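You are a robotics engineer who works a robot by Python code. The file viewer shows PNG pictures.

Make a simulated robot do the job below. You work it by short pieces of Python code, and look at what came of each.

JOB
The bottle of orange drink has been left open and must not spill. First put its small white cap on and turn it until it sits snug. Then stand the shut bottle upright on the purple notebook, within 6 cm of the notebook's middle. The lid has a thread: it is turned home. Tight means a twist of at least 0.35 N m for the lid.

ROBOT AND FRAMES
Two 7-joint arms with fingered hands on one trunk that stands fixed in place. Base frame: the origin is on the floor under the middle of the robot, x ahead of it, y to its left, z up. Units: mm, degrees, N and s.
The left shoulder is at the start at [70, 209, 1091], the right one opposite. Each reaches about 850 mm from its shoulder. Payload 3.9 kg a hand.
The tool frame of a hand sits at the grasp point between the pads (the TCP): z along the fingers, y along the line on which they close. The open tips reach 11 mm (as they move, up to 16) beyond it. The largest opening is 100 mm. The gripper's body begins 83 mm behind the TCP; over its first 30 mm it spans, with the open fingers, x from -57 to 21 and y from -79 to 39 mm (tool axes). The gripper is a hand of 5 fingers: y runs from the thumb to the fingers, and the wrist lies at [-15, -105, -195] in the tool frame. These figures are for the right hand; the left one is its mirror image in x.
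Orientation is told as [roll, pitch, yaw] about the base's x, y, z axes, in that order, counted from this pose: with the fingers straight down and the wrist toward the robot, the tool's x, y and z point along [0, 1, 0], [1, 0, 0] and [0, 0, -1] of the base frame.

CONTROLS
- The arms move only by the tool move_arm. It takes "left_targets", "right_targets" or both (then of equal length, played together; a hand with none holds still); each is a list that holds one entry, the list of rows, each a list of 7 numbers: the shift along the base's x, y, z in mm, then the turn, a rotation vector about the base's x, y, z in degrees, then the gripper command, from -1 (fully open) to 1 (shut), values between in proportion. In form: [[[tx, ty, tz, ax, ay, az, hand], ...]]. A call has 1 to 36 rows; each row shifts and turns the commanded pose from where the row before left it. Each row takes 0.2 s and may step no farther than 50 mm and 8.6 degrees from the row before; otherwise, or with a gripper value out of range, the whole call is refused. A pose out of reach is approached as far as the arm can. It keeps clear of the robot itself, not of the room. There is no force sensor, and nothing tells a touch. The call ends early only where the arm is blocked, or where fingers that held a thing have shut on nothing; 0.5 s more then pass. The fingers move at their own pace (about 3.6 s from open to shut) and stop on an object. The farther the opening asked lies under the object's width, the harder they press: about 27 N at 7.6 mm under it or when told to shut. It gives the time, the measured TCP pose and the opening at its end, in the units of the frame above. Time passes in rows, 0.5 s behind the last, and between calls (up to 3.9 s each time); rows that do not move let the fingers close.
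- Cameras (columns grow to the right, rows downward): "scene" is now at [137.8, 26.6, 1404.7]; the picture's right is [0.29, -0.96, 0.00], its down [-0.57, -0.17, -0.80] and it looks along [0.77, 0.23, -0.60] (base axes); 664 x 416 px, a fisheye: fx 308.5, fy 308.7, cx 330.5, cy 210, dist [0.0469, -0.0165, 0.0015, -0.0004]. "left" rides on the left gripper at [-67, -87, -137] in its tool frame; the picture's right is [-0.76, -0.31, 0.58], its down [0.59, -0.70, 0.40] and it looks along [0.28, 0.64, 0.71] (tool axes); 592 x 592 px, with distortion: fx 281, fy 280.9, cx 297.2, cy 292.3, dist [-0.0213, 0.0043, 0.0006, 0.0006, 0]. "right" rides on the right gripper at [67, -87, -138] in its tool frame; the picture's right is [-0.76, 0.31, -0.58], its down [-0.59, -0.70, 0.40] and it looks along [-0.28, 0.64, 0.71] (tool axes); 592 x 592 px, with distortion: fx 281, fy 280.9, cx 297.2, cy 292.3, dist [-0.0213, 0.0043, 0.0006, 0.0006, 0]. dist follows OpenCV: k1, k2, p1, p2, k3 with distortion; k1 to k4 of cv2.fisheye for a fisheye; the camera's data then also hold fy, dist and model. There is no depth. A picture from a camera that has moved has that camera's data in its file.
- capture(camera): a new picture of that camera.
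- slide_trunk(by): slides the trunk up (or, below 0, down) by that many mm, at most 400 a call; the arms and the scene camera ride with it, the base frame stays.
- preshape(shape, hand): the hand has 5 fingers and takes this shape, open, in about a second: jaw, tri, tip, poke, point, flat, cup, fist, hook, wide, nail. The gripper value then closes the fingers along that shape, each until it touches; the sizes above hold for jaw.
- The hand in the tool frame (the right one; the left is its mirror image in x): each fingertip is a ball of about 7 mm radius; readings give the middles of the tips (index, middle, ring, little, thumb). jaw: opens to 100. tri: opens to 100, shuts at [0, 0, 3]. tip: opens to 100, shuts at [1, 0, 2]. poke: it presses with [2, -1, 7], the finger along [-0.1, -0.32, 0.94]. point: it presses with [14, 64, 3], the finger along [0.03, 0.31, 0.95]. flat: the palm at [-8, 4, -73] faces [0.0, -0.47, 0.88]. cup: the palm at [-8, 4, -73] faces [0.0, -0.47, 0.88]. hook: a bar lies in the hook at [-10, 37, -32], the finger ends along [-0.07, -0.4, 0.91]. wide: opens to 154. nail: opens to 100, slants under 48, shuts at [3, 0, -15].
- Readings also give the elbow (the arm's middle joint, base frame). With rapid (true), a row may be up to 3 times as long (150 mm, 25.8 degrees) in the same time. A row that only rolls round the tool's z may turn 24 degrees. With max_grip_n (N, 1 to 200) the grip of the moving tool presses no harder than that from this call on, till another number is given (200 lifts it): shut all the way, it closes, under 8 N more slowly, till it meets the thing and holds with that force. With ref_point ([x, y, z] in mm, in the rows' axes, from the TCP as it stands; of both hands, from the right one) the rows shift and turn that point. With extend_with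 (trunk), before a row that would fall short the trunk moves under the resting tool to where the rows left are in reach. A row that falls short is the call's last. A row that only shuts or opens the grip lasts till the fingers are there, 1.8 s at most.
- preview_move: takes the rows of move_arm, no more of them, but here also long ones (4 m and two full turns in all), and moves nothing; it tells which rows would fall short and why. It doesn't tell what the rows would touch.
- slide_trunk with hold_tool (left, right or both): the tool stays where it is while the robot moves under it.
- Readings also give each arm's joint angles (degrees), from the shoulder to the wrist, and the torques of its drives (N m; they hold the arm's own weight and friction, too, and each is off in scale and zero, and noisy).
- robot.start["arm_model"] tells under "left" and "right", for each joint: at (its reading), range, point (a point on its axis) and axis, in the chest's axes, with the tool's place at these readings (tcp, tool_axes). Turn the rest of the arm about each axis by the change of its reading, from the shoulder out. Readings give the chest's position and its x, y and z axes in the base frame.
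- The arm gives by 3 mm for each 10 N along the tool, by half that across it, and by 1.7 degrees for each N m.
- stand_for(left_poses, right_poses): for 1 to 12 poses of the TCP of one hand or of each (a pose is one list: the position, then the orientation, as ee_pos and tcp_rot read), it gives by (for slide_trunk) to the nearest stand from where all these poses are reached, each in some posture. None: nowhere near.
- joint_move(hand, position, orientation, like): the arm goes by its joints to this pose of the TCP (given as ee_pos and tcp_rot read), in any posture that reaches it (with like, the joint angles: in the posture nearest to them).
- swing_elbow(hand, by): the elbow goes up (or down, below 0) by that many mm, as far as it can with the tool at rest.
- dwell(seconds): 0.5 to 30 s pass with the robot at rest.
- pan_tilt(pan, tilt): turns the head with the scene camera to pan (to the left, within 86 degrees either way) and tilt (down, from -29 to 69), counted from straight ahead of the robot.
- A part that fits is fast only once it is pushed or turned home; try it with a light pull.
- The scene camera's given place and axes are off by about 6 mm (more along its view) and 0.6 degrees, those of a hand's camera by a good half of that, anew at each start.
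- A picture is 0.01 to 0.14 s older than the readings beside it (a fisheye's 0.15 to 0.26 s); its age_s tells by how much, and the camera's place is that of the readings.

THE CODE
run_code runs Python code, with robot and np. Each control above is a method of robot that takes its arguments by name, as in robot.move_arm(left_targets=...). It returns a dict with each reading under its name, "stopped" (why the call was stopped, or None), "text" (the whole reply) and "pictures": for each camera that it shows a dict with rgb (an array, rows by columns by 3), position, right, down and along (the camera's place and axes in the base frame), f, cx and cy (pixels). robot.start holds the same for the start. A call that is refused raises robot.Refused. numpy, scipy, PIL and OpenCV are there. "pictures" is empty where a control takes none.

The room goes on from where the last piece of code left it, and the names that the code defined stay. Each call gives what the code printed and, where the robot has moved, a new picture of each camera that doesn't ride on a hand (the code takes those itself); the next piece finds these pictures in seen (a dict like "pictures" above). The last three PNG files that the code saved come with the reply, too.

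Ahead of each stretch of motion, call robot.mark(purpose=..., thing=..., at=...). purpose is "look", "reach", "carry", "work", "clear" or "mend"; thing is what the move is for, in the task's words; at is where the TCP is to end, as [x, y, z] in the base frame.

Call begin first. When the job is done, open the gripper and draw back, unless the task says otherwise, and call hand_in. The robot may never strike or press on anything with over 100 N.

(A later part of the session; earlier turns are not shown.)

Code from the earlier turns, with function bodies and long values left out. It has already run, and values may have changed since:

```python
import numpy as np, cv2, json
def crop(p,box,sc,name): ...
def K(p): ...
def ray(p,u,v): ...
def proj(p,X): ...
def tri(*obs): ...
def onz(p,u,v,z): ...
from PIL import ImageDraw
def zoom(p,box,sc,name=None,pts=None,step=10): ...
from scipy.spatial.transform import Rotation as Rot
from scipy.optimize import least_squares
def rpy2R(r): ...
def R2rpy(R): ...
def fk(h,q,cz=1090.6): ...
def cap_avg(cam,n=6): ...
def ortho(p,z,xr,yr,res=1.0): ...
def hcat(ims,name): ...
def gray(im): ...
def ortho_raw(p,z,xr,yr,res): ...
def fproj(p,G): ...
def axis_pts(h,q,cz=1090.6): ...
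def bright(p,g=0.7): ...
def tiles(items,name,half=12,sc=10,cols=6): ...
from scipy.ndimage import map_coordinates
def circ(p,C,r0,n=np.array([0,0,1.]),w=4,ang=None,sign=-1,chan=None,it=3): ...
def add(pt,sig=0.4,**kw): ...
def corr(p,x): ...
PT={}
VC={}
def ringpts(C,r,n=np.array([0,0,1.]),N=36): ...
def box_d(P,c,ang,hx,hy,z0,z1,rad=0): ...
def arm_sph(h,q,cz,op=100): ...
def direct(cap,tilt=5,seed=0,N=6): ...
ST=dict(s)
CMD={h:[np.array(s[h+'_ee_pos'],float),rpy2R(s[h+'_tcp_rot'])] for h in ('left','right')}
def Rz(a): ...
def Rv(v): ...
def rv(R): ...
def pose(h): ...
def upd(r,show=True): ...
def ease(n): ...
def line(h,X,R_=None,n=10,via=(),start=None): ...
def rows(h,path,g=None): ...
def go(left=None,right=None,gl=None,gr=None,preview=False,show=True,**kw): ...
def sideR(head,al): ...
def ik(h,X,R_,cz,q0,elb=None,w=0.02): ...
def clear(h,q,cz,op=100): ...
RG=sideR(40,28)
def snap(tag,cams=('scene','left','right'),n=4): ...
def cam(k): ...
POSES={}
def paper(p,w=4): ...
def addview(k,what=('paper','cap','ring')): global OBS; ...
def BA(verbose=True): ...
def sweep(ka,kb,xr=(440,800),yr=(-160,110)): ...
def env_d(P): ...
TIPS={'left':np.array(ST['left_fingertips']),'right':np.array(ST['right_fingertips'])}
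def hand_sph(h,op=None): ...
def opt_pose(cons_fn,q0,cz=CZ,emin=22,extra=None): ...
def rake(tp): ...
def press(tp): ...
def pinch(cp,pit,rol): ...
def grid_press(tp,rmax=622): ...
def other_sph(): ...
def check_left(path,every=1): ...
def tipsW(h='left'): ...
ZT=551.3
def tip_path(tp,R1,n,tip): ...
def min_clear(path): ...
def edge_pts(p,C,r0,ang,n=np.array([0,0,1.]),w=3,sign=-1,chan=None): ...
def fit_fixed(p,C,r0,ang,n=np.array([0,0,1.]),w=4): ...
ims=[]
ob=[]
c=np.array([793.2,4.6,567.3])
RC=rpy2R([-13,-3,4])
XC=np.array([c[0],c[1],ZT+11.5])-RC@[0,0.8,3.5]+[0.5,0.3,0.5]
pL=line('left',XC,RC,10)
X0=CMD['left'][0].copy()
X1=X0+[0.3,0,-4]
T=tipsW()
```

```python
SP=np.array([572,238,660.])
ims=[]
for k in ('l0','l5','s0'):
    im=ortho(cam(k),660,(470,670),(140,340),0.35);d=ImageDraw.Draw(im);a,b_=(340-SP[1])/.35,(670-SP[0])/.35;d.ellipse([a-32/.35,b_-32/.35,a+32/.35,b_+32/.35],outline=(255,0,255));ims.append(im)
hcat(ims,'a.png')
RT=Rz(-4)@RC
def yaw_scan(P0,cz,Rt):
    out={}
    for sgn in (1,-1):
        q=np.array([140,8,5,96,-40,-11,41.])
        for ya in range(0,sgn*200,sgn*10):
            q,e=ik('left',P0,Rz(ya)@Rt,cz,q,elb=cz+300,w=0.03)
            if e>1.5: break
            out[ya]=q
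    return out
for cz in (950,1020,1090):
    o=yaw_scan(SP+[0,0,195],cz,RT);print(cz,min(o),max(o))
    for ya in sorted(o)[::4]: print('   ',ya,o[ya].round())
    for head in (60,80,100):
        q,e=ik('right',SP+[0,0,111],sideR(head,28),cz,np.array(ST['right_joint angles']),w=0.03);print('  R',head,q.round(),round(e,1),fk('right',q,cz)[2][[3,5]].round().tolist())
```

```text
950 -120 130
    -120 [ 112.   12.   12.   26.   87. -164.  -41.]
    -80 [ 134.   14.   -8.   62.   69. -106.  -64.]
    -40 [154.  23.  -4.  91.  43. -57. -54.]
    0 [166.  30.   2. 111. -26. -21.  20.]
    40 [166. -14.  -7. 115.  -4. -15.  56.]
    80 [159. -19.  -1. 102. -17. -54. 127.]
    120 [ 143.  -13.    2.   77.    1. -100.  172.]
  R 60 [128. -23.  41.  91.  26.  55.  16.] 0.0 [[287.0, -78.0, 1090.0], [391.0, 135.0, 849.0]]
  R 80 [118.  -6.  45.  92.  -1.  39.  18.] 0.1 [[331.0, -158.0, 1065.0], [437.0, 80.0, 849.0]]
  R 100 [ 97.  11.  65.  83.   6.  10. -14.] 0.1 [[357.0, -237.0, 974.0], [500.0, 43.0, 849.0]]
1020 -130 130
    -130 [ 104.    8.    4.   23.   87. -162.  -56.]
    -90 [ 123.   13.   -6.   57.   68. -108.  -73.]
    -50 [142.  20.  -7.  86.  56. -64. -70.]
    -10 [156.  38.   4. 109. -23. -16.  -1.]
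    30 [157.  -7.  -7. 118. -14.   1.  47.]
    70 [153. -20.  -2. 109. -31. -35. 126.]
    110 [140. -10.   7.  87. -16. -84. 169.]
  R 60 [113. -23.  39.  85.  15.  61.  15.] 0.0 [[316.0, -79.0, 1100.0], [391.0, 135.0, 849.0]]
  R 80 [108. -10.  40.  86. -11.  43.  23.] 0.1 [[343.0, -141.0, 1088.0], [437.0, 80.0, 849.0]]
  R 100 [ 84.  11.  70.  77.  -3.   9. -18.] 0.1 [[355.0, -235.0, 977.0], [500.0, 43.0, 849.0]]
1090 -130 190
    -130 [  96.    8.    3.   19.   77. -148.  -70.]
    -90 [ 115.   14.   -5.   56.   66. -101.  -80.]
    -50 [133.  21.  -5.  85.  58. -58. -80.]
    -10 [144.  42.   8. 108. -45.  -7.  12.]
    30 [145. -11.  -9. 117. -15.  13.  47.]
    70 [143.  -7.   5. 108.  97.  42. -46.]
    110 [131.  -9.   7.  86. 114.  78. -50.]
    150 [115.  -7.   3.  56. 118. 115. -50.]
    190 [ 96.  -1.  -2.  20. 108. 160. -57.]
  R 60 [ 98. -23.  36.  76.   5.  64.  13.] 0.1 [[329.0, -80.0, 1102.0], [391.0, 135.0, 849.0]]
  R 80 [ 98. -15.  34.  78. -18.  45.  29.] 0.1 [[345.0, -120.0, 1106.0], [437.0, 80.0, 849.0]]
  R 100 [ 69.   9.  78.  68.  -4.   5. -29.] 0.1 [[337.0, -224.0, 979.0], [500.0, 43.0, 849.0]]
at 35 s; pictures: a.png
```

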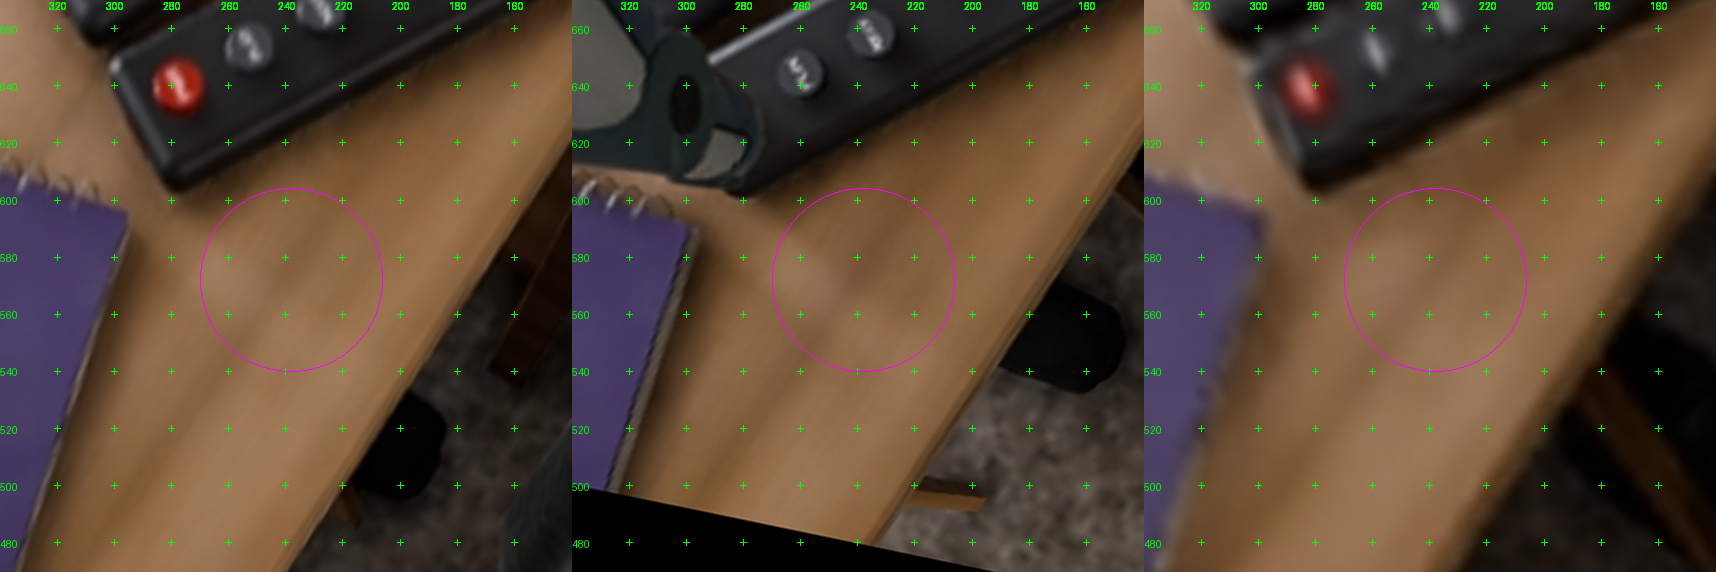

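```python
TIPS['left']=np.array(ST['left_fingertips']);SP=np.array([570,246,660.])
X0=CMD['left'][0].copy();pL=line('left',[735,70,720],RC,12,via=[X0+[0,0,70]]);m=min_clear(pL);print(m)
robot.mark(purpose='carry',thing='small white cap',at=[570.,246.,860.])
go(pL)
snap('14',('left',));print(ST['left_fingertips'])
zoom(bright(cam('l14'),.6),(240,260,380,420),5,'a.png',step=20)
```

```text
({'chair': 24, 'light': 26, 'rem': 39, 'rem1': 99, 'nb': 192, 'box': 359, 'brown': 3, 'other': 38}, 22)
t 37.3 stopped None chest [0.6, -0.1, 790.0]
left [733.1, 67.1, 720.6] [-13.2, -3.2, 3.9] open 23.3 err [-1.9 -2.9  0.6] [-0.19 -0.21 -0.11] 
  q [133.3, 4.3, 23.0, 63.5, -19.7, -37.7, 42.8] tau [20.75, 0.88, 2.05, -6.08, 0.0, 0.27, 0.08] elbow [299.4, 216.0, 970.6]
right [726.8, -119.3, 814.0] [62.0, -0.1, -49.8] open 49.5 err [ 1.8  0.7 -1. ] [-0.08 -0.06  0.2 ] 
  q [152.6, 9.0, 15.9, 95.4, 49.5, 21.7, 2.8] tau [16.2, -1.09, 2.19, -9.33, -0.36, 0.47, 0.07] elbow [227.0, -246.5, 1031.1]
[[-8.5, 17.4, 4.0], [8.2, 16.3, 4.0], [22.2, -19.6, -54.3], [32.2, -17.2, -62.3], [-0.5, -23.8, 2.7]]
at 37 s; pictures: scene, a.png
```

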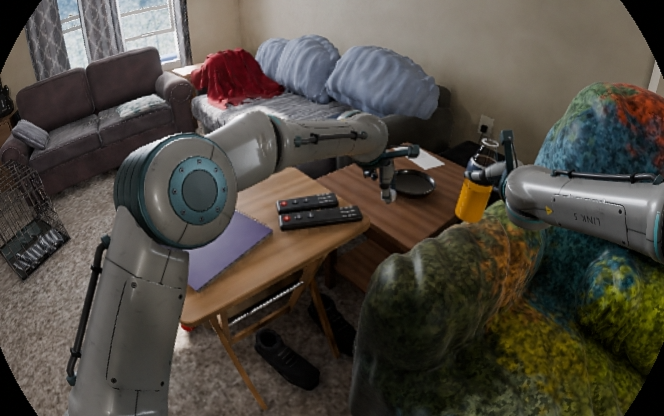

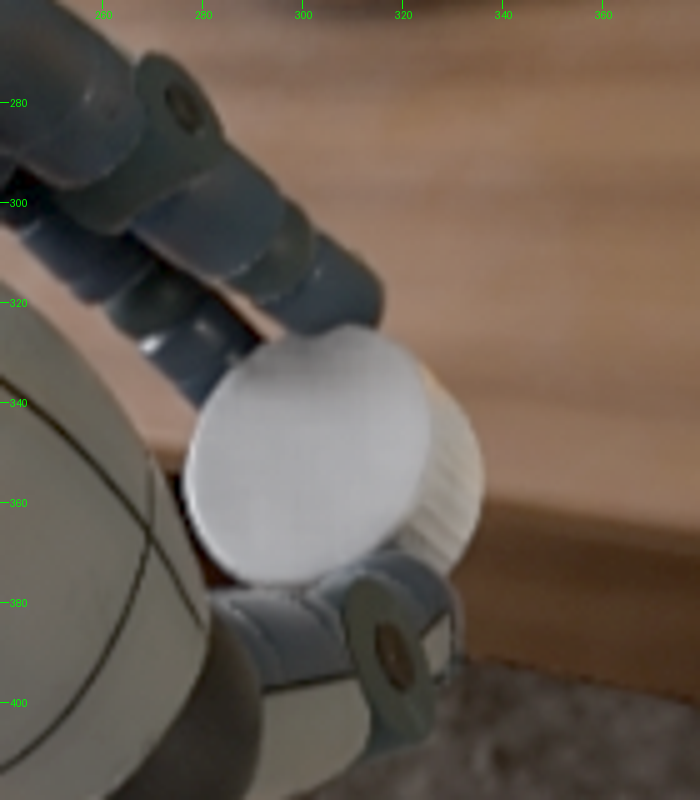

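```python
def basis(n):
    n=n/np.linalg.norm(n);e1=np.cross([0,1,0],n);e1/=np.linalg.norm(e1);return e1,np.cross(n,e1),n
def circ_res(p,uv,C,n,r):
    # pixel distance of points to projected circle
    Q=fproj(p,ringpts(C,r,n,360));i=np.linalg.norm(uv[:,None]-Q,axis=2).argmin(1);t=Q[(i+1)%360]-Q[i-1];t/=np.linalg.norm(t,axis=1)[:,None]
    return np.cross(t,uv-Q[i])
def nrm(a): n=np.array([np.tan(np.radians(a[0])),np.tan(np.radians(a[1])),1]);return n/np.linalg.norm(n)
def fit_body(specs,C,a=(0,0),it=3,prior=None,w=3):
    # specs: (pic, dz, r, angles, sign)
    x=np.array([*C,*a],float)
    for k in range(it):
        E=[edge_pts(p,x[:3]+dz*nrm(x[3:]),r,ang,nrm(x[3:]),w,sg,*ch) for p,dz,r,ang,sg,*ch in specs]
        def f(x):
            r_=[circ_res(s_[0],uv,x[:3]+s_[1]*nrm(x[3:]),nrm(x[3:]),s_[2]) for s_,uv in zip(specs,E) if len(uv)]
            if prior is not None: r_.append(prior(x))
            return np.concatenate(r_)
        o=least_squares(f,x,loss='cauchy',f_scale=.3,diff_step=None);x=o.x
    return x,np.median(abs(o.fun)),E
import warnings;warnings.filterwarnings('ignore')
ims=[]
for k,tag in (('l12','12'),('l13','13'),('l14','14')):
    p=cam(k);X,R_=POSES[tag]['left'];C0=X+[-2,-1,3] if k!='l12' else np.array([793,3.5,567.3])
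    top=np.r_[np.arange(40,150,4),np.arange(-150,-30,4)]
    x,e,E=fit_body([(p,0,16.7,top,-1),(p,-16,16.9,np.arange(-125,-65,3),-1)],C0,(0,0) if k!='l14' else (0,6),it=4)
    print(k,x.round(1),e.round(2),'tool',(R_.T@(x[:3]-X)).round(1),(R_.T@nrm(x[3:])).round(3))
    ims.append(zoom(bright(p,.7),(265,310,345,390),8,pts=np.vstack([fproj(p,ringpts(x[:3]+dz*nrm(x[3:]),16.8,nrm(x[3:]))) for dz in (0,-16)]),step=20))
hcat(ims,'a.png')
```

```text
l12 [794.3   4.1 565.1  -1.6   0.9] 0.15 tool [-0.   1.1  2.1] [-0.209  0.027 -0.978]
l13 [790.5   3.5 566.3  -1.1   0.5] 0.14 tool [-2.  -2.4 -1.6] [-0.219  0.036 -0.975]
l14 [731.4  69.3 720.8  -0.9   4.4] 0.13 tool [ 2.2 -1.5 -0.8] [-0.152  0.045 -0.987]
at 37 s; pictures: a.png
```

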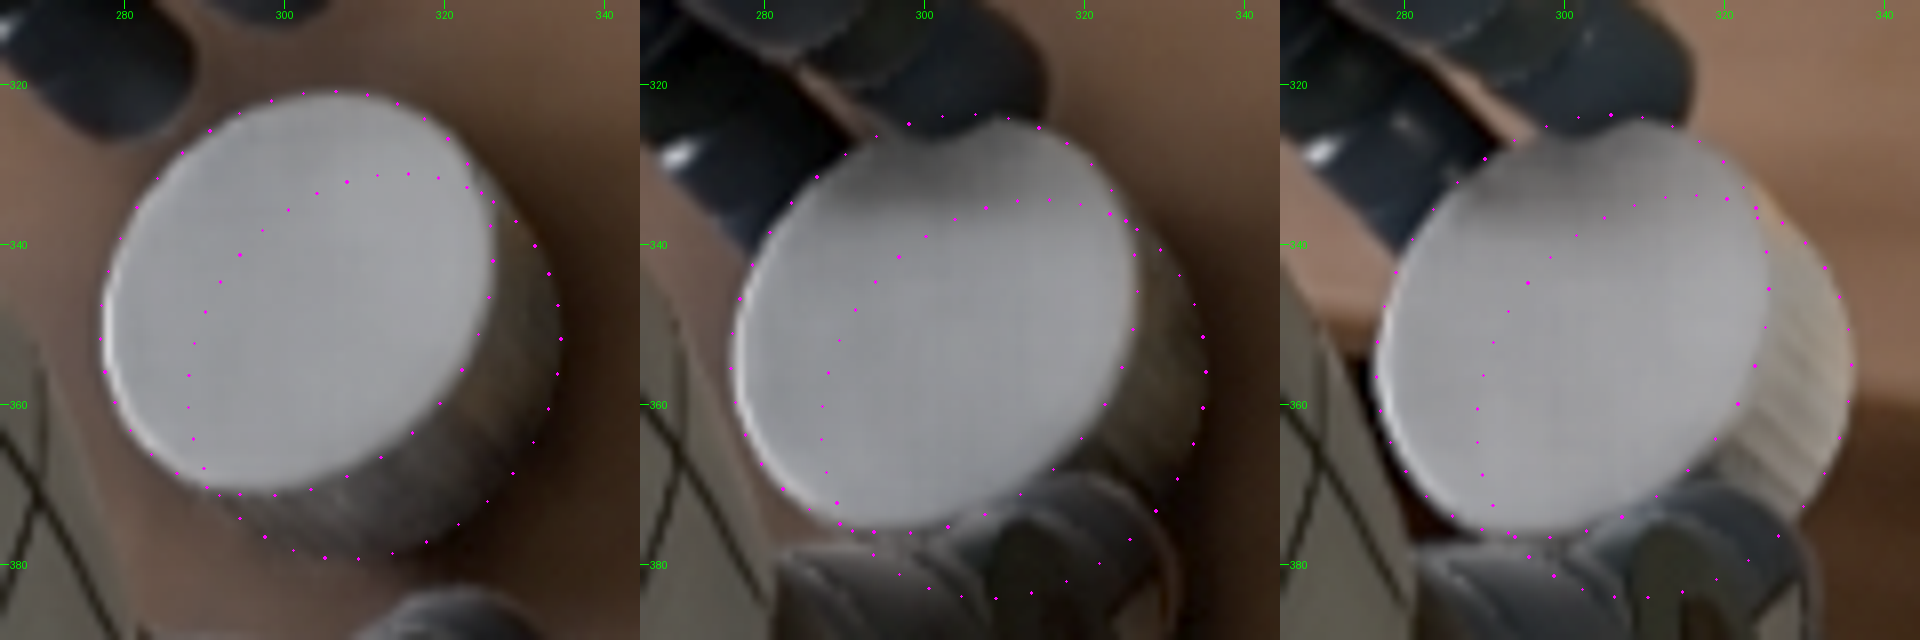

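```python
r=robot.slide_trunk(by=190,hold_tool='right');CMD['left'][0]=CMD['left'][0]+[0,0,190];upd(r)
snap('15');print(ST['left_fingertips'],ST['right_fingertips'])
p=cam('l15');X,R_=pose('left')
x,e,E=fit_body([(p,0,16.7,top,-1),(p,-16,16.9,np.arange(-125,-65,3),-1)],X+[-2,1,1],(0,5),it=4)
print(x.round(1),e.round(2),'tool',(R_.T@(x[:3]-X)).round(1),(R_.T@nrm(x[3:])).round(3))
i1=zoom(bright(p,.7),(265,310,345,390),8,pts=np.vstack([fproj(p,ringpts(x[:3]+dz*nrm(x[3:]),16.8,nrm(x[3:]))) for dz in (0,-16)]),step=20)
# bottle's circles, calibrated in picture r3 where it stood upright
p3=cam('r3');b=PT['ring']
def fit_zr(p,C,r,ang,sg,ch=None,w=4):
    x=np.array([C[2],r],float)
    for k in range(3):
        uv=edge_pts(p,np.array([C[0],C[1],x[0]]),x[1],ang,w=w,sign=sg,chan=ch)
        o=least_squares(lambda x:circ_res(p,uv,np.array([C[0],C[1],x[0]]),np.array([0,0,1.]),x[1]),x,loss='cauchy',f_scale=.3);x=o.x
    return x.round(2),np.median(abs(o.fun)).round(2)
orange=lambda im:im[...,0]-im[...,2]
near=np.arange(115,245,4)
for k,az in (('r3',177),('r2',190),('r1',190),('l2',152)):
    p=VC.get(k) or cam(k);nr=np.arange(az-60,az+60,4)
    print(k,'band bottom',fit_zr(p,[b[0],b[1],684.5],29,nr,-1),'band top',fit_zr(p,[b[0],b[1],688],28,nr,1,w=2.5),'base',fit_zr(p,[b[0],b[1],555],31,nr[4:-4],-1,orange))
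hcat([i1,zoom(cam('r15'),(160,200,400,470),3.3,step=20)],'a.png')
```

```text
t 40.8 stopped None chest [1.0, -0.3, 980.1]
left [735.9, 69.0, 908.4] [-13.2, -3.1, 3.9] open 23.0 err [ 0.9 -1.  -1.6] [-0.19 -0.11 -0.11] 
  q [133.0, 4.7, 23.7, 63.4, -20.7, -38.0, 43.3] tau [20.53, 0.12, 2.2, -6.39, -0.08, 0.3, 0.1] elbow [299.8, 223.0, 1156.7]
right [727.1, -118.7, 813.3] [62.0, -0.1, -49.8] open 49.5 err [ 2.1  1.3 -1.7] [-0.08 -0.06  0.2 ] 
  q [126.6, 16.8, 22.6, 96.3, 6.6, 44.7, 20.3] tau [18.62, -1.62, 4.3, -6.43, -0.64, 0.82, -0.01] elbow [306.6, -281.5, 1123.7]
[[-8.5, 17.4, 4.0], [8.2, 16.3, 4.0], [22.2, -19.6, -54.3], [32.2, -17.2, -62.3], [0.5, -24.0, 3.3]] [[5.9, 36.1, 4.3], [-12.3, 35.0, 4.3], [-26.8, 36.3, -0.1], [-43.1, 30.3, -11.8], [0.3, -34.8, 4.2]]
[732.4  70.8 911.2  -0.7   0.7] 0.24 tool [ 1.3 -3.2 -3.4] [-0.216  0.043 -0.976]
r3 band bottom (array([684.57,  27.12]), np.float64(0.42)) band top (array([682.76,  23.56]), np.float64(0.07)) base (array([553.09,  30.01]), np.float64(0.21))
r2 band bottom (array([686.45,  29.18]), np.float64(0.08)) band top (array([680.69,  20.77]), np.float64(0.21)) base (array([557.97,  32.61]), np.float64(0.1))
r1 band bottom (array([685.92,  29.33]), np.float64(0.08)) band top (array([689.26,  26.68]), np.float64(0.05)) base (array([559.48,  32.36]), np.float64(0.09))
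l2 band bottom (array([686.24,  29.14]), np.float64(0.05)) band top (array([691.14,  27.  ]), np.float64(0.12)) base (array([554.33,  30.43]), np.float64(0.05))
at 41 s; pictures: scene, a.png
```

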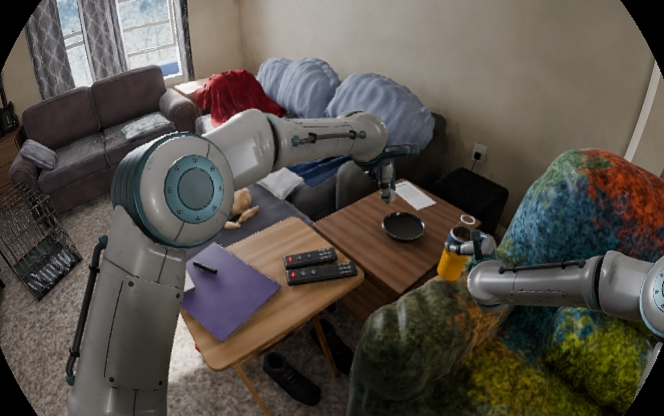

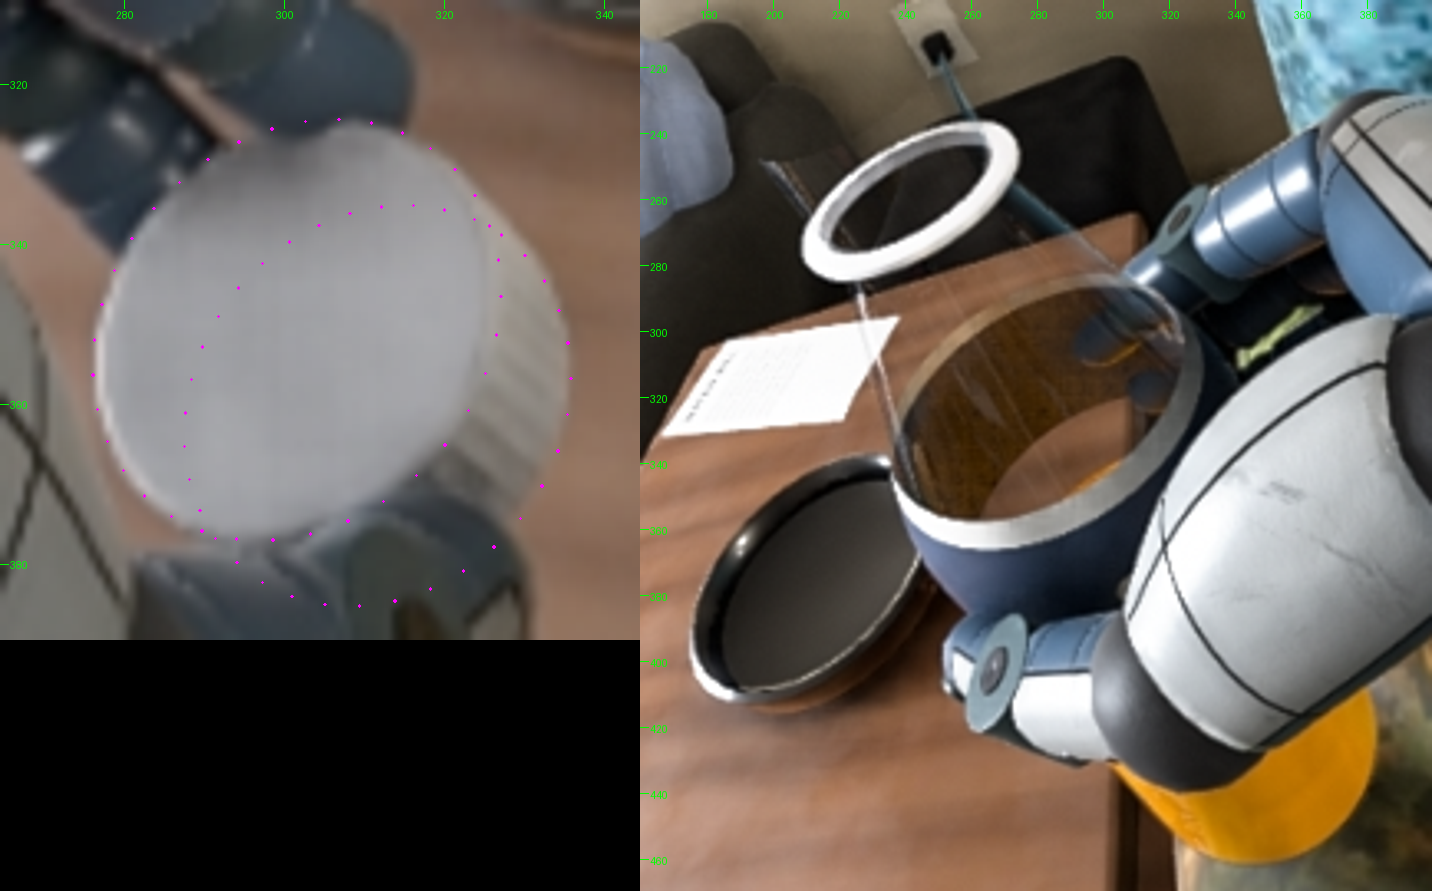

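```python
def az_of(p,C): d=p['position']-C;return np.degrees(np.arctan2(d[1],d[0]))
def bottle_specs(p,C,base=True,band=True,ring=True):
    az=az_of(p,C);S=[]
    if ring: S+=[(p,-1.2,17.4,az+np.arange(-75,76,5),-1),(p,1.2,17.4,az+np.arange(105,256,5),-1)]
    if band: S+=[(p,-46.5,29.2,az+np.arange(-80,81,4),-1)]
    if base: S+=[(p,-178,30.7,az+np.arange(-55,65,4),-1,orange)]
    return S
ims=[]
for tag in ('3','4','5','15'):
    p=cam('r'+tag);X,R_=POSES[tag]['right'];C0=X+b-POSES['3']['right'][0]
    if tag!='3': C0=C0+[-1,2,0]
    x,e,E=fit_body(bottle_specs(p,C0),C0,it=4,w=4);n=nrm(x[3:])
    print(tag,x.round(1),e.round(2),'tool',(R_.T@(x[:3]-X)).round(1),(R_.T@n).round(3))
    ims.append(zoom(p,(190,220,400,470),2.3,pts=np.vstack([fproj(p,ringpts(x[:3]+dz*n,r,n)) for dz,r in ((0,17.4),(-46.5,29.2),(-178,30.7))]),step=50))
hcat(ims,'a.png');print(b)
RINGT=R_.T@(x[:3]-X);AXT=R_.T@n
```

```text
3 [823.8 -21.1 732.6   0.2  -0.2] 0.17 tool [ 60.4   2.7 -35.9] [ 0.884  0.009 -0.467]
4 [821.  -17.2 732.4  -0.5   0.5] 0.15 tool [ 61.   -4.4 -34.5] [ 0.884 -0.009 -0.468]
5 [ 723.8 -119.4  883.3   -0.3    0.5] 0.16 tool [ 60.   -1.8 -33.9] [ 0.885 -0.008 -0.466]
15 [ 723.6 -121.9  881.9   -0.4   -0.4] 0.18 tool [ 58.3   0.3 -36.4] [ 0.878  0.003 -0.478]
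[823.26905868 -19.66216174 732.49975075]
at 41 s; pictures: a.png
```

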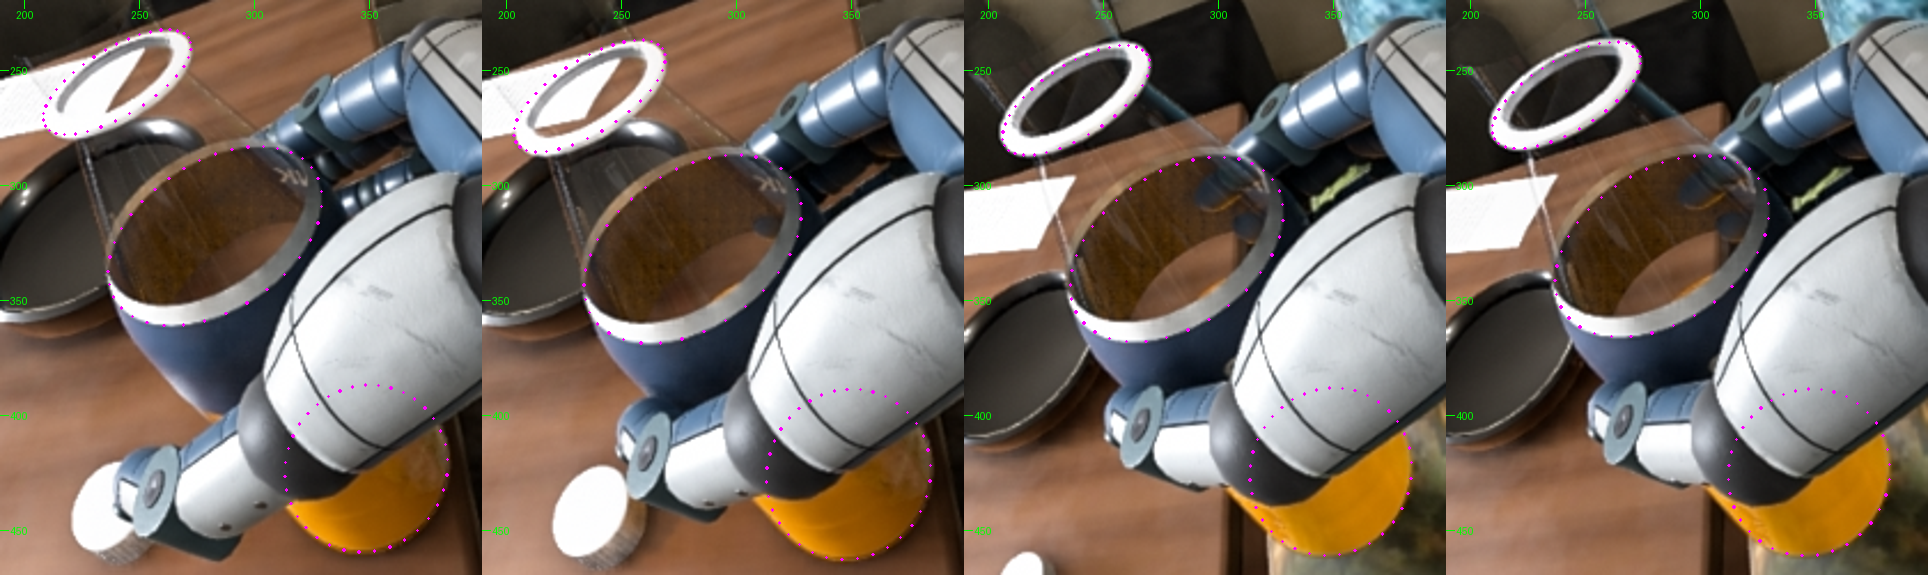

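```python
def align(R_,nt,n=np.array([0,0,1.])):
    a=R_@nt;v=np.cross(a,n);return Rot.from_rotvec(v/np.linalg.norm(v)*np.arcsin(np.linalg.norm(v))).as_matrix()@R_
RINGT=RINGT+RG.T@np.array([-0.5,1.4,0]);BOT=RINGT-181.2*AXT
RB=align(sideR(80,28),AXT);XB=SP-RB@BOT
NC=POSES['14']['left'][1].T@nrm((0.4,3.7));CT=np.array([0.5,-2.8,-3.0])
RL0=align(RC,NC);RL=Rz(96)@RL0;XL=SP+[0,0,181.2+16+16+18]-RL@CT
print(XB,R2rpy(RB),XL,R2rpy(RL))
N=24
X0=CMD['right'][0];pR=line('right',XB+[0,0,4],RB,N,via=[X0+[-50,130,15],XB+[0,0,70],XB+[0,0,45]])
X0=CMD['left'][0];pLp=line('left',XL,RL,N,via=[X0+[-80,110,45],XL+[0,0,70],XL+[0,0,50]]);pLr=line('left',XL,RL,20)+[(XL,RL)]*4
pL=[(a[0],b_[1]) for a,b_ in zip(pLp,pLr)]
def check_both(pL,pR,every=2):
    ql=np.array(ST['left_joint angles']);qr=np.array(ST['right_joint angles']);cz=ST['chest position'][2]
    for i,((X,R_),(Y,S_)) in enumerate(zip(pL,pR)):
        ql,e1=ik('left',X,R_,cz,ql);qr,e2=ik('right',Y,S_,cz,qr);A,r=arm_sph('left',ql,cz);O,ro=arm_sph('right',qr,cz);B=Y+S_@BOT
        O=np.vstack([O,B+np.outer([30,70,110,130,160,185],[0,0,1])]);ro=np.append(ro,[33]*4+[22,16]);D=np.linalg.norm(A[:,None]-O,axis=2)-r[:,None]-ro
        if i%every==0 or i==len(pL)-1: print(i,B.round(),{k:int(v.min()) for k,v in env_d(np.vstack([ringpts(B,32),B])).items() if v.min()<45},ql.round(),qr.round(),round(e1+e2,1),clear('right',qr,cz),'arms',int(D.min()))
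check_both(pL,pR);go(pL,pR,preview=True)
# preview of the turning stroke after it
rr=[rows('left',[(XL+[0,0,30],Rz(48)@RL0),(XL,RL)]+[(SP+[0,0,200]-Rz(-a)@RL@CT,Rz(-a)@RL) for a in range(0,240,10)])]
print(robot.preview_move(left_targets=rr)['text'])
```

```text
[571.84850742 249.30457726 772.55669879] [61.42995048 -0.14447086 -9.99928131] [570.46730304 249.11127313 888.51828275] [-9.52760537 -3.84317509 99.79269004]
0 [ 720. -114.  703.] {'chair': 26} [134.   5.  22.  65. -21. -38.  45.] [127.  16.  23.  97.   7.  45.  20.] 0.0 {} arms 148
2 [706. -81. 707.] {'chair': 32} [142.   3.  16.  73. -21. -36.  53.] [128.  14.  25.  99.   8.  46.  20.] 0.0 {} arms 141
4 [683. -22. 711.] {'chair': 36} [150.  -2.   9.  83. -19. -35.  64.] [129.   9.  28. 102.  10.  49.  19.] 0.0 {} arms 129
6 [658.  38. 715.] {'chair': 44} [157.  -7.   4.  90. -16. -37.  74.] [130.   4.  32. 102.  12.  51.  17.] 0.0 {} arms 99
8 [634.  94. 717.] {} [160. -12.  -0.  94. -12. -41.  83.] [130.  -1.  36. 102.  15.  52.  16.] 0.0 {} arms 69
10 [614. 143. 716.] {'rem': 44} [162. -17.  -3.  96.  -8. -47.  93.] [129.  -6.  39. 100.  17.  52.  15.] 0.0 {} arms 42
12 [597. 183. 713.] {'rem': 40} [161. -22.  -6.  95.  -3. -55. 102.] [128. -10.  41.  97.  17.  51.  14.] 0.0 {} arms 25
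14 [584. 213. 707.] {'rem': 34} [159. -23.  -7.  93.  -2. -64. 115.] [126. -12.  43.  95.  16.  49.  14.] 0.0 {} arms 18
16 [576. 232. 699.] {'light': 38, 'rem': 26, 'nb': 42} [155. -23.  -7.  90.   1. -74. 127.] [124. -13.  43.  93.  13.  47.  15.] 0.0 {} arms 19
18 [571. 242. 688.] {'light': 27, 'rem': 18, 'nb': 29} [152. -23.  -8.  87.   3. -79. 135.] [121. -12.  43.  91.   9.  45.  16.] 0.0 {} arms 20
20 [570. 246. 675.] {'light': 14, 'rem': 15, 'nb': 20} [151. -23.  -8.  88.   3. -79. 137.] [118. -11.  43.  90.   3.  42.  17.] 0.0 {} arms 19
22 [570. 246. 666.] {'light': 4, 'rem': 15, 'nb': 19} [150. -23.  -8.  88.   2. -77. 138.] [115. -10.  43.  89.  -1.  40.  18.] 0.0 {'light': (78, 23), 'rem': (71, 23)} arms 18
23 [570. 246. 664.] {'light': 3, 'rem': 15, 'nb': 19} [150. -23.  -7.  89.   2. -77. 138.] [115.  -9.  43.  88.  -2.  40.  19.] 0.0 {'light': (76, 23), 'rem': (69, 23)} arms 17
left_targets max step 24.8 5.6
right_targets max step 32.7 1.9
every row is in reach
left fingertips at the last pose, as now bent (base frame): [[576.0, 266.0, 887.0], [560.0, 264.0, 885.0], [542.0, 220.0, 938.0], [532.0, 220.0, 944.0], [574.0, 225.0, 884.0]]
right fingertips at the last pose, as now bent (base frame): [[609.0, 250.0, 780.0], [607.0, 242.0, 764.0], [606.0, 231.0, 753.0], [597.0, 214.0, 745.0], [539.0, 260.0, 774.0]]
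every row is in reach
left fingertips at the last pose, as now bent (base frame): [[548.0, 236.0, 856.0], [561.0, 225.0, 854.0], [605.0, 240.0, 907.0], [612.0, 232.0, 913.0], [582.0, 262.0, 853.0]]
at 41 s; pictures: scene
```

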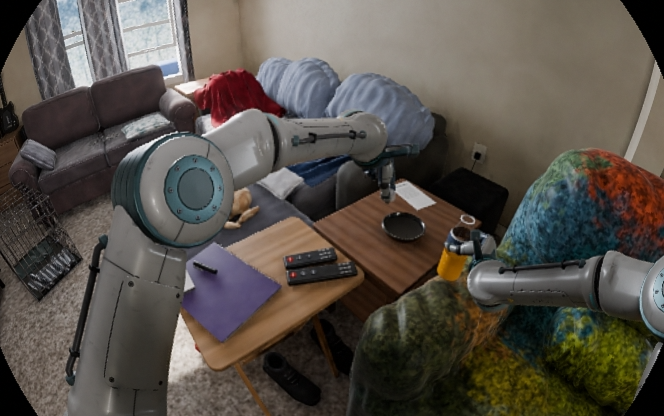

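```python
pL=[(X+[0,0,6*min(1,(i+1)/10)],R_) for i,(X,R_) in enumerate(pL)]
robot.mark(purpose='carry',thing='bottle of orange drink and its small white cap',at=[float(a) for a in XB])
go(pL,pR)
snap('16');print(ST['left_fingertips'],ST['right_fingertips'])
hcat([zoom(bright(cam(k),.8),(0,0,592,592),1.6,step=50) for k in ('l16','r16')],'a.png')
```

```text
t 46.0 stopped None chest [0.9, -0.3, 980.6]
left [570.4, 247.9, 895.3] [-9.5, -3.8, 99.7] open 23.2 err [-0.1 -1.2  0.8] [-0.05  0.02 -0.09] 
  q [150.6, -13.9, 0.9, 88.3, -8.6, -82.3, 147.3] tau [16.95, 1.38, -1.87, -5.34, -0.98, -0.47, 0.1] elbow [232.6, 137.5, 1210.6]
right [573.3, 249.8, 775.4] [61.4, 0.0, -10.2] open 49.3 err [ 1.5  0.5 -1.2] [-0.    0.15 -0.2 ] 
  q [114.6, -9.4, 43.4, 88.3, -1.9, 39.8, 18.4] tau [16.71, 3.43, 5.8, -6.09, -0.58, 0.82, 0.09] elbow [333.5, -138.9, 1076.1]
[[-8.8, 15.5, 4.2], [9.1, 17.1, 3.9], [22.2, -19.6, -54.3], [32.2, -17.2, -62.3], [0.3, -25.1, 3.0]] [[5.9, 36.1, 4.3], [-12.3, 35.0, 4.3], [-28.7, 36.2, 0.5], [-43.1, 30.3, -11.8], [0.3, -34.8, 4.2]]
at 46 s; pictures: scene, a.png
```

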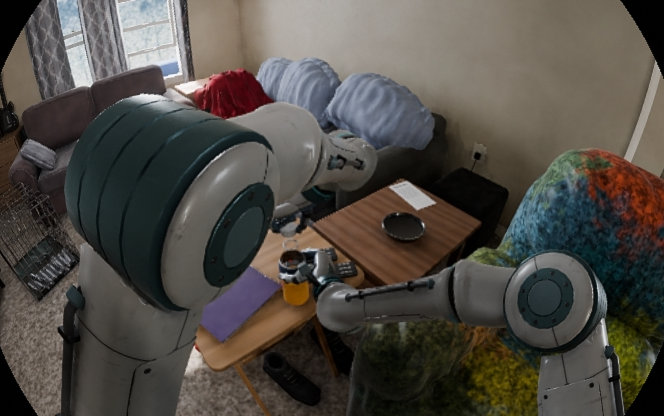

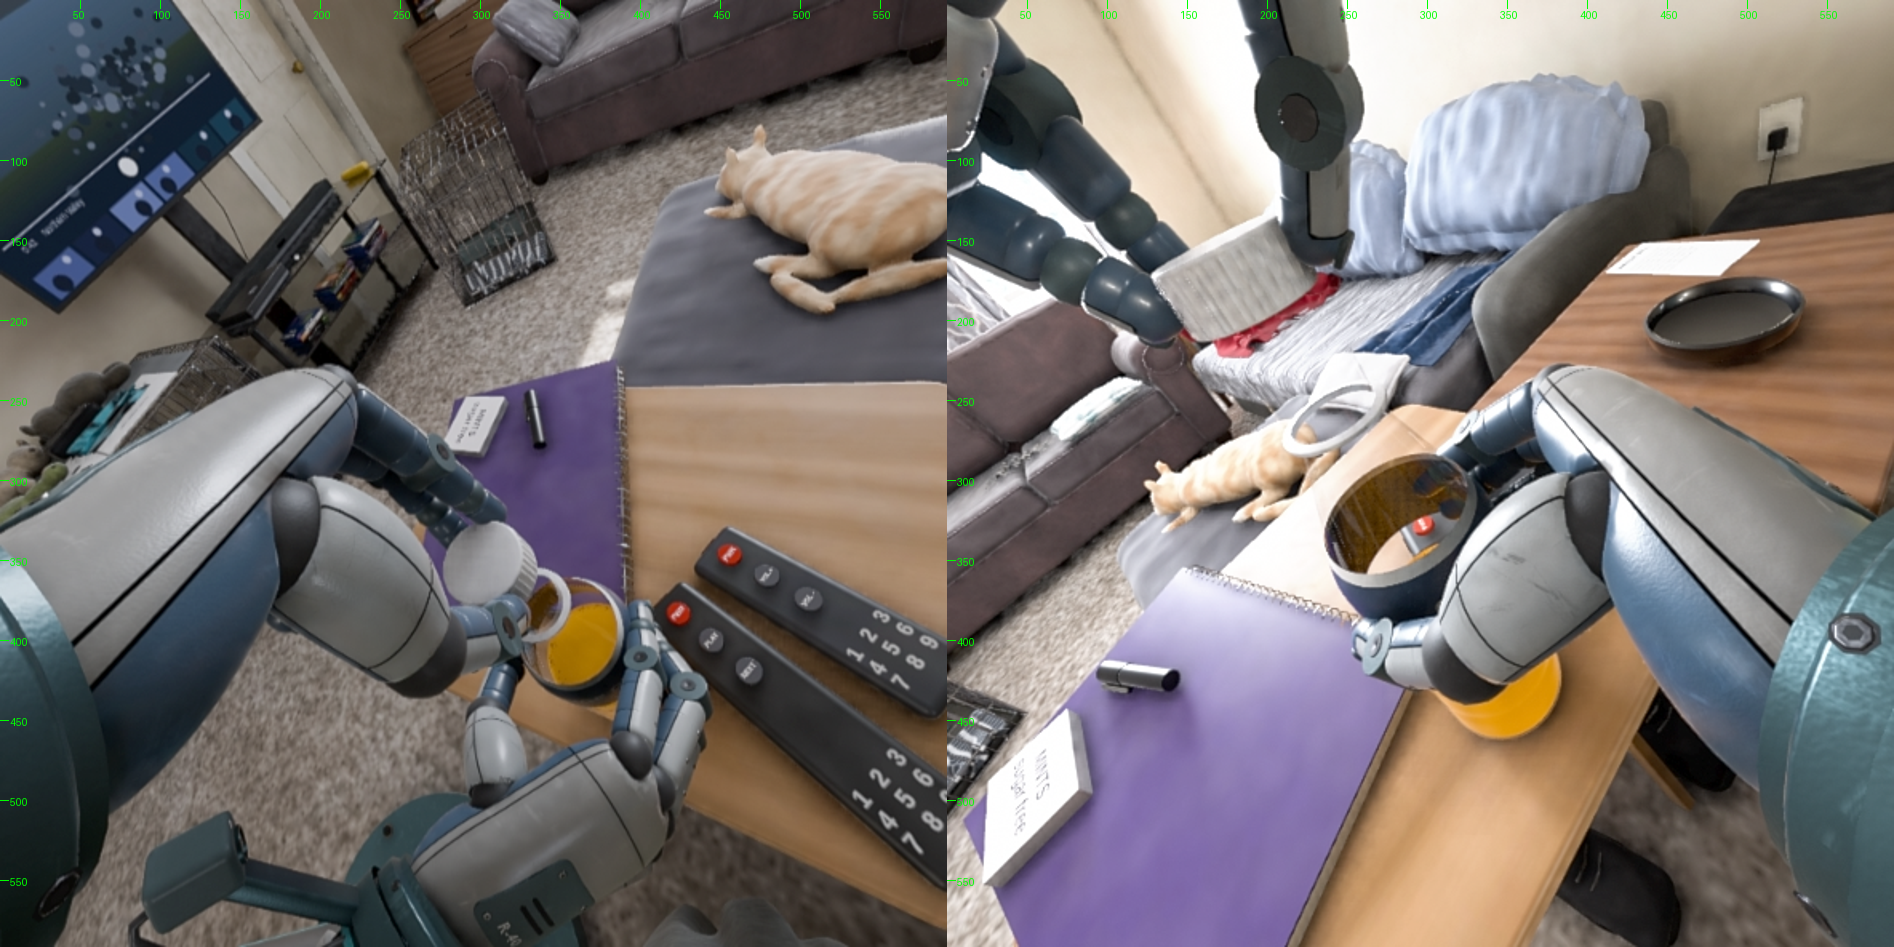

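```python
def edge_abs(p,uv0,m,w,im=None):
    im=np.asarray(p['rgb']).astype(float) if im is None else im
    q=uv0+np.arange(-w,w,.05)[:,None]*m
    g=np.sqrt(sum(np.gradient(map_coordinates(im[...,k],[q[:,1],q[:,0]],order=3,prefilter=False))**2 for k in range(3)));i=g.argmax()
    return q[i] if 2<i<len(g)-3 and g[i]>0.35 else None
def outline(p,C,n,part):
    # model outline as list of 3D polylines
    e1,e2,n=basis(n);out=[]
    def arc(dz,r,a0,a1):
        d=p['position']-C;az=np.arctan2(d@e2,d@e1);a=az+np.radians(np.arange(a0,a1+.1,4));return C+dz*n+r*(np.cos(a)[:,None]*e1+np.sin(a)[:,None]*e2)
    d=p['position']-C;dh=np.hypot(d@e1,d@e2)
    if part=='cap':
        out+=[arc(-.2,RCAP-.2,96,264),arc(-HCAP+.1,RCAP,-72,72)]
        t=np.degrees(np.arccos(RCAP/dh))
        for sg in (-1,1): out.append(np.vstack([arc(z,RCAP,sg*t,sg*t) for z in np.arange(-2,-14.1,-1.2)]))
    if 'ring' in part: out+=[arc(-1.1,17.2,-72,72),arc(1.1,17.2,104,256)]
    if 'band' in part: out+=[arc(-46.5,29.2,-88,88)]
    if 'base' in part: out+=[arc(-178,30.7,-56,64)]
    return out
RCAP=16.8;HCAP=15.8
def fit2(views,x0,it=4,w=(4,3,2,1.5),prior=None):
    x=np.array(x0,float)
    for k in range(it):
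        D=[]
        for p,part in views:
            im=np.asarray(p['rgb']).astype(float);Ls=[fproj(p,L) for L in outline(p,x[:3],nrm(x[3:]),part)];U=np.vstack(Ls);Tn=np.vstack([np.gradient(L,axis=0) for L in Ls]);M=Tn[:,::-1]*[1,-1];M/=np.linalg.norm(M,axis=1)[:,None]
            e=[edge_abs(p,u,m,w[k],im) for u,m in zip(U,M)];ok=np.array([a is not None for a in e]);D.append((ok,np.array([a for a in e if a is not None]),M[ok]))
        def f(x):
            r_=[((fproj(p,np.vstack(outline(p,x[:3],nrm(x[3:]),part)))[ok]-e)*M).sum(1) for (p,part),(ok,e,M) in zip(views,D)]
            if prior is not None:r_.append(prior(x))
            return np.concatenate(r_)
        o=least_squares(f,x,loss='cauchy',f_scale=max(.35,w[k]/5));x=o.x
    return x,np.median(abs(o.fun)).round(2)
def show(p,items,box,sc,g=.8):
    return zoom(bright(p,g),box,sc,pts=fproj(p,np.vstack([np.vstack(outline(p,x[:3],nrm(x[3:]),part)) for x,part in items])),step=20)
def measure(tag,xc0=None,xb0=None):
    L,R=cam('l'+tag),cam('r'+tag);X,R_=POSES[tag]['left'];Y,S_=POSES[tag]['right']
    ang=lambda n:np.degrees(np.arctan(n[:2]/n[2]))
    xc0=[*(X+R_@CT),*ang(R_@NC)] if xc0 is None else xc0;xb0=[*(Y+S_@RINGT),*ang(S_@AXT)] if xb0 is None else xb0
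    for nm,vs in (('L',[(L,'cap')]),('R',[(R,'cap')]),('both',[(L,'cap'),(R,'cap')])):
        xc,e=fit2(vs,xc0);print('cap',nm,xc.round(1),e)
    for nm,vs in (('L',[(L,'ring band')]),('R',[(R,'ring band base')]),('both',[(L,'ring band'),(R,'ring band base')])):
        xb,e=fit2(vs,xb0);print('bot',nm,xb.round(1),e)
    hcat([show(L,[(xc,'cap'),(xb,'ring band')],(265,305,405,455),6),show(R,[(xc,'cap'),(xb,'ring band base')],(110,110,340,380),3.4)],'a.png')
    return xc,xb
xc,xb=measure('16')
```

```text
cap L [570.  243.8 902.3  -7.7   1.8] 0.31
cap R [562.  239.6 899.6   1.2  -0.4] 0.2
cap both [569.8 246.  898.3  -1.7  -1.7] 0.18
bot L [569.2 248.2 841.6  -0.9   0.9] 0.19
bot R [572.  248.4 843.7  -0.1   0.2] 0.26
bot both [569.9 247.1 844.5  -0.8  -0.1] 0.33
at 46 s; pictures: a.png
```

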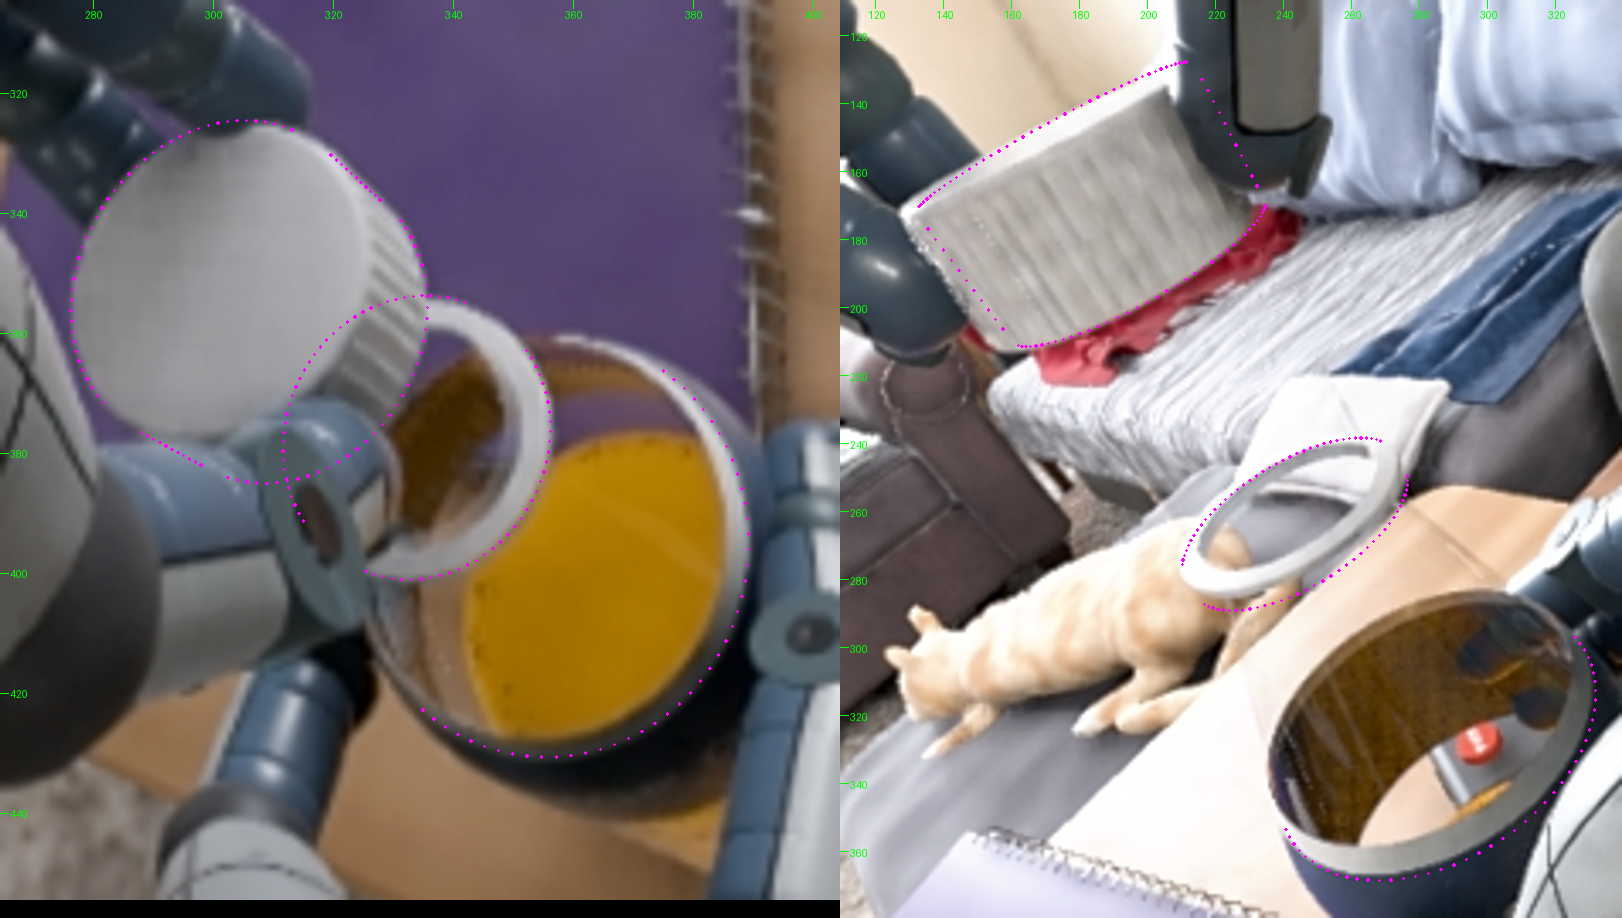

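```python
pR=line('right',CMD['right'][0]+[-0.5,-0.5,-4],None,4);pL=line('left',CMD['left'][0]+[0,0,-20],None,4)
go(pL,pR)
snap('17',n=6);print(ST['left_fingertips'],ST['right_fingertips'])
xc,xb=measure('17')
```

```text
t 47.3 stopped None chest [0.8, -0.1, 980.6]
left [569.4, 248.8, 873.8] [-9.5, -3.8, 99.7] open 23.2 err [-1.1 -0.3 -0.7] [-0.05  0.02 -0.09] 
  q [149.0, -14.7, 0.5, 89.6, -9.5, -79.4, 147.9] tau [17.19, 2.18, -1.83, -5.24, -1.01, -0.44, 0.05] elbow [239.3, 134.6, 1203.4]
right [572.7, 249.3, 772.1] [61.4, 0.0, -10.2] open 49.3 err [ 1.4  0.5 -0.5] [-0.    0.15 -0.2 ] 
  q [114.0, -9.5, 43.2, 88.0, -2.3, 40.1, 18.5] tau [16.03, 3.8, 5.66, -6.1, -0.73, 0.78, 0.08] elbow [333.8, -140.4, 1077.3]
[[-8.8, 15.5, 4.2], [9.1, 17.1, 3.9], [22.2, -19.6, -54.3], [32.2, -17.2, -62.3], [-1.1, -24.7, 3.0]] [[5.9, 36.1, 4.3], [-12.3, 35.0, 4.3], [-28.7, 36.2, 0.5], [-43.1, 30.3, -11.8], [0.3, -34.8, 4.2]]
cap L [570.4 244.1 881.2  -6.9   3. ] 0.41
cap R [569.2 246.8 876.2  -1.2  -2.6] 0.15
cap both [569.6 246.7 876.1  -1.2  -2.9] 0.19
bot L [569.  249.6 833.8  -0.7   2.2] 0.19
bot R [572.5 248.1 837.9   0.    0.2] 0.27
bot both [570.6 246.4 840.5  -0.4  -0.2] 0.27
at 47 s; pictures: scene, a.png
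```

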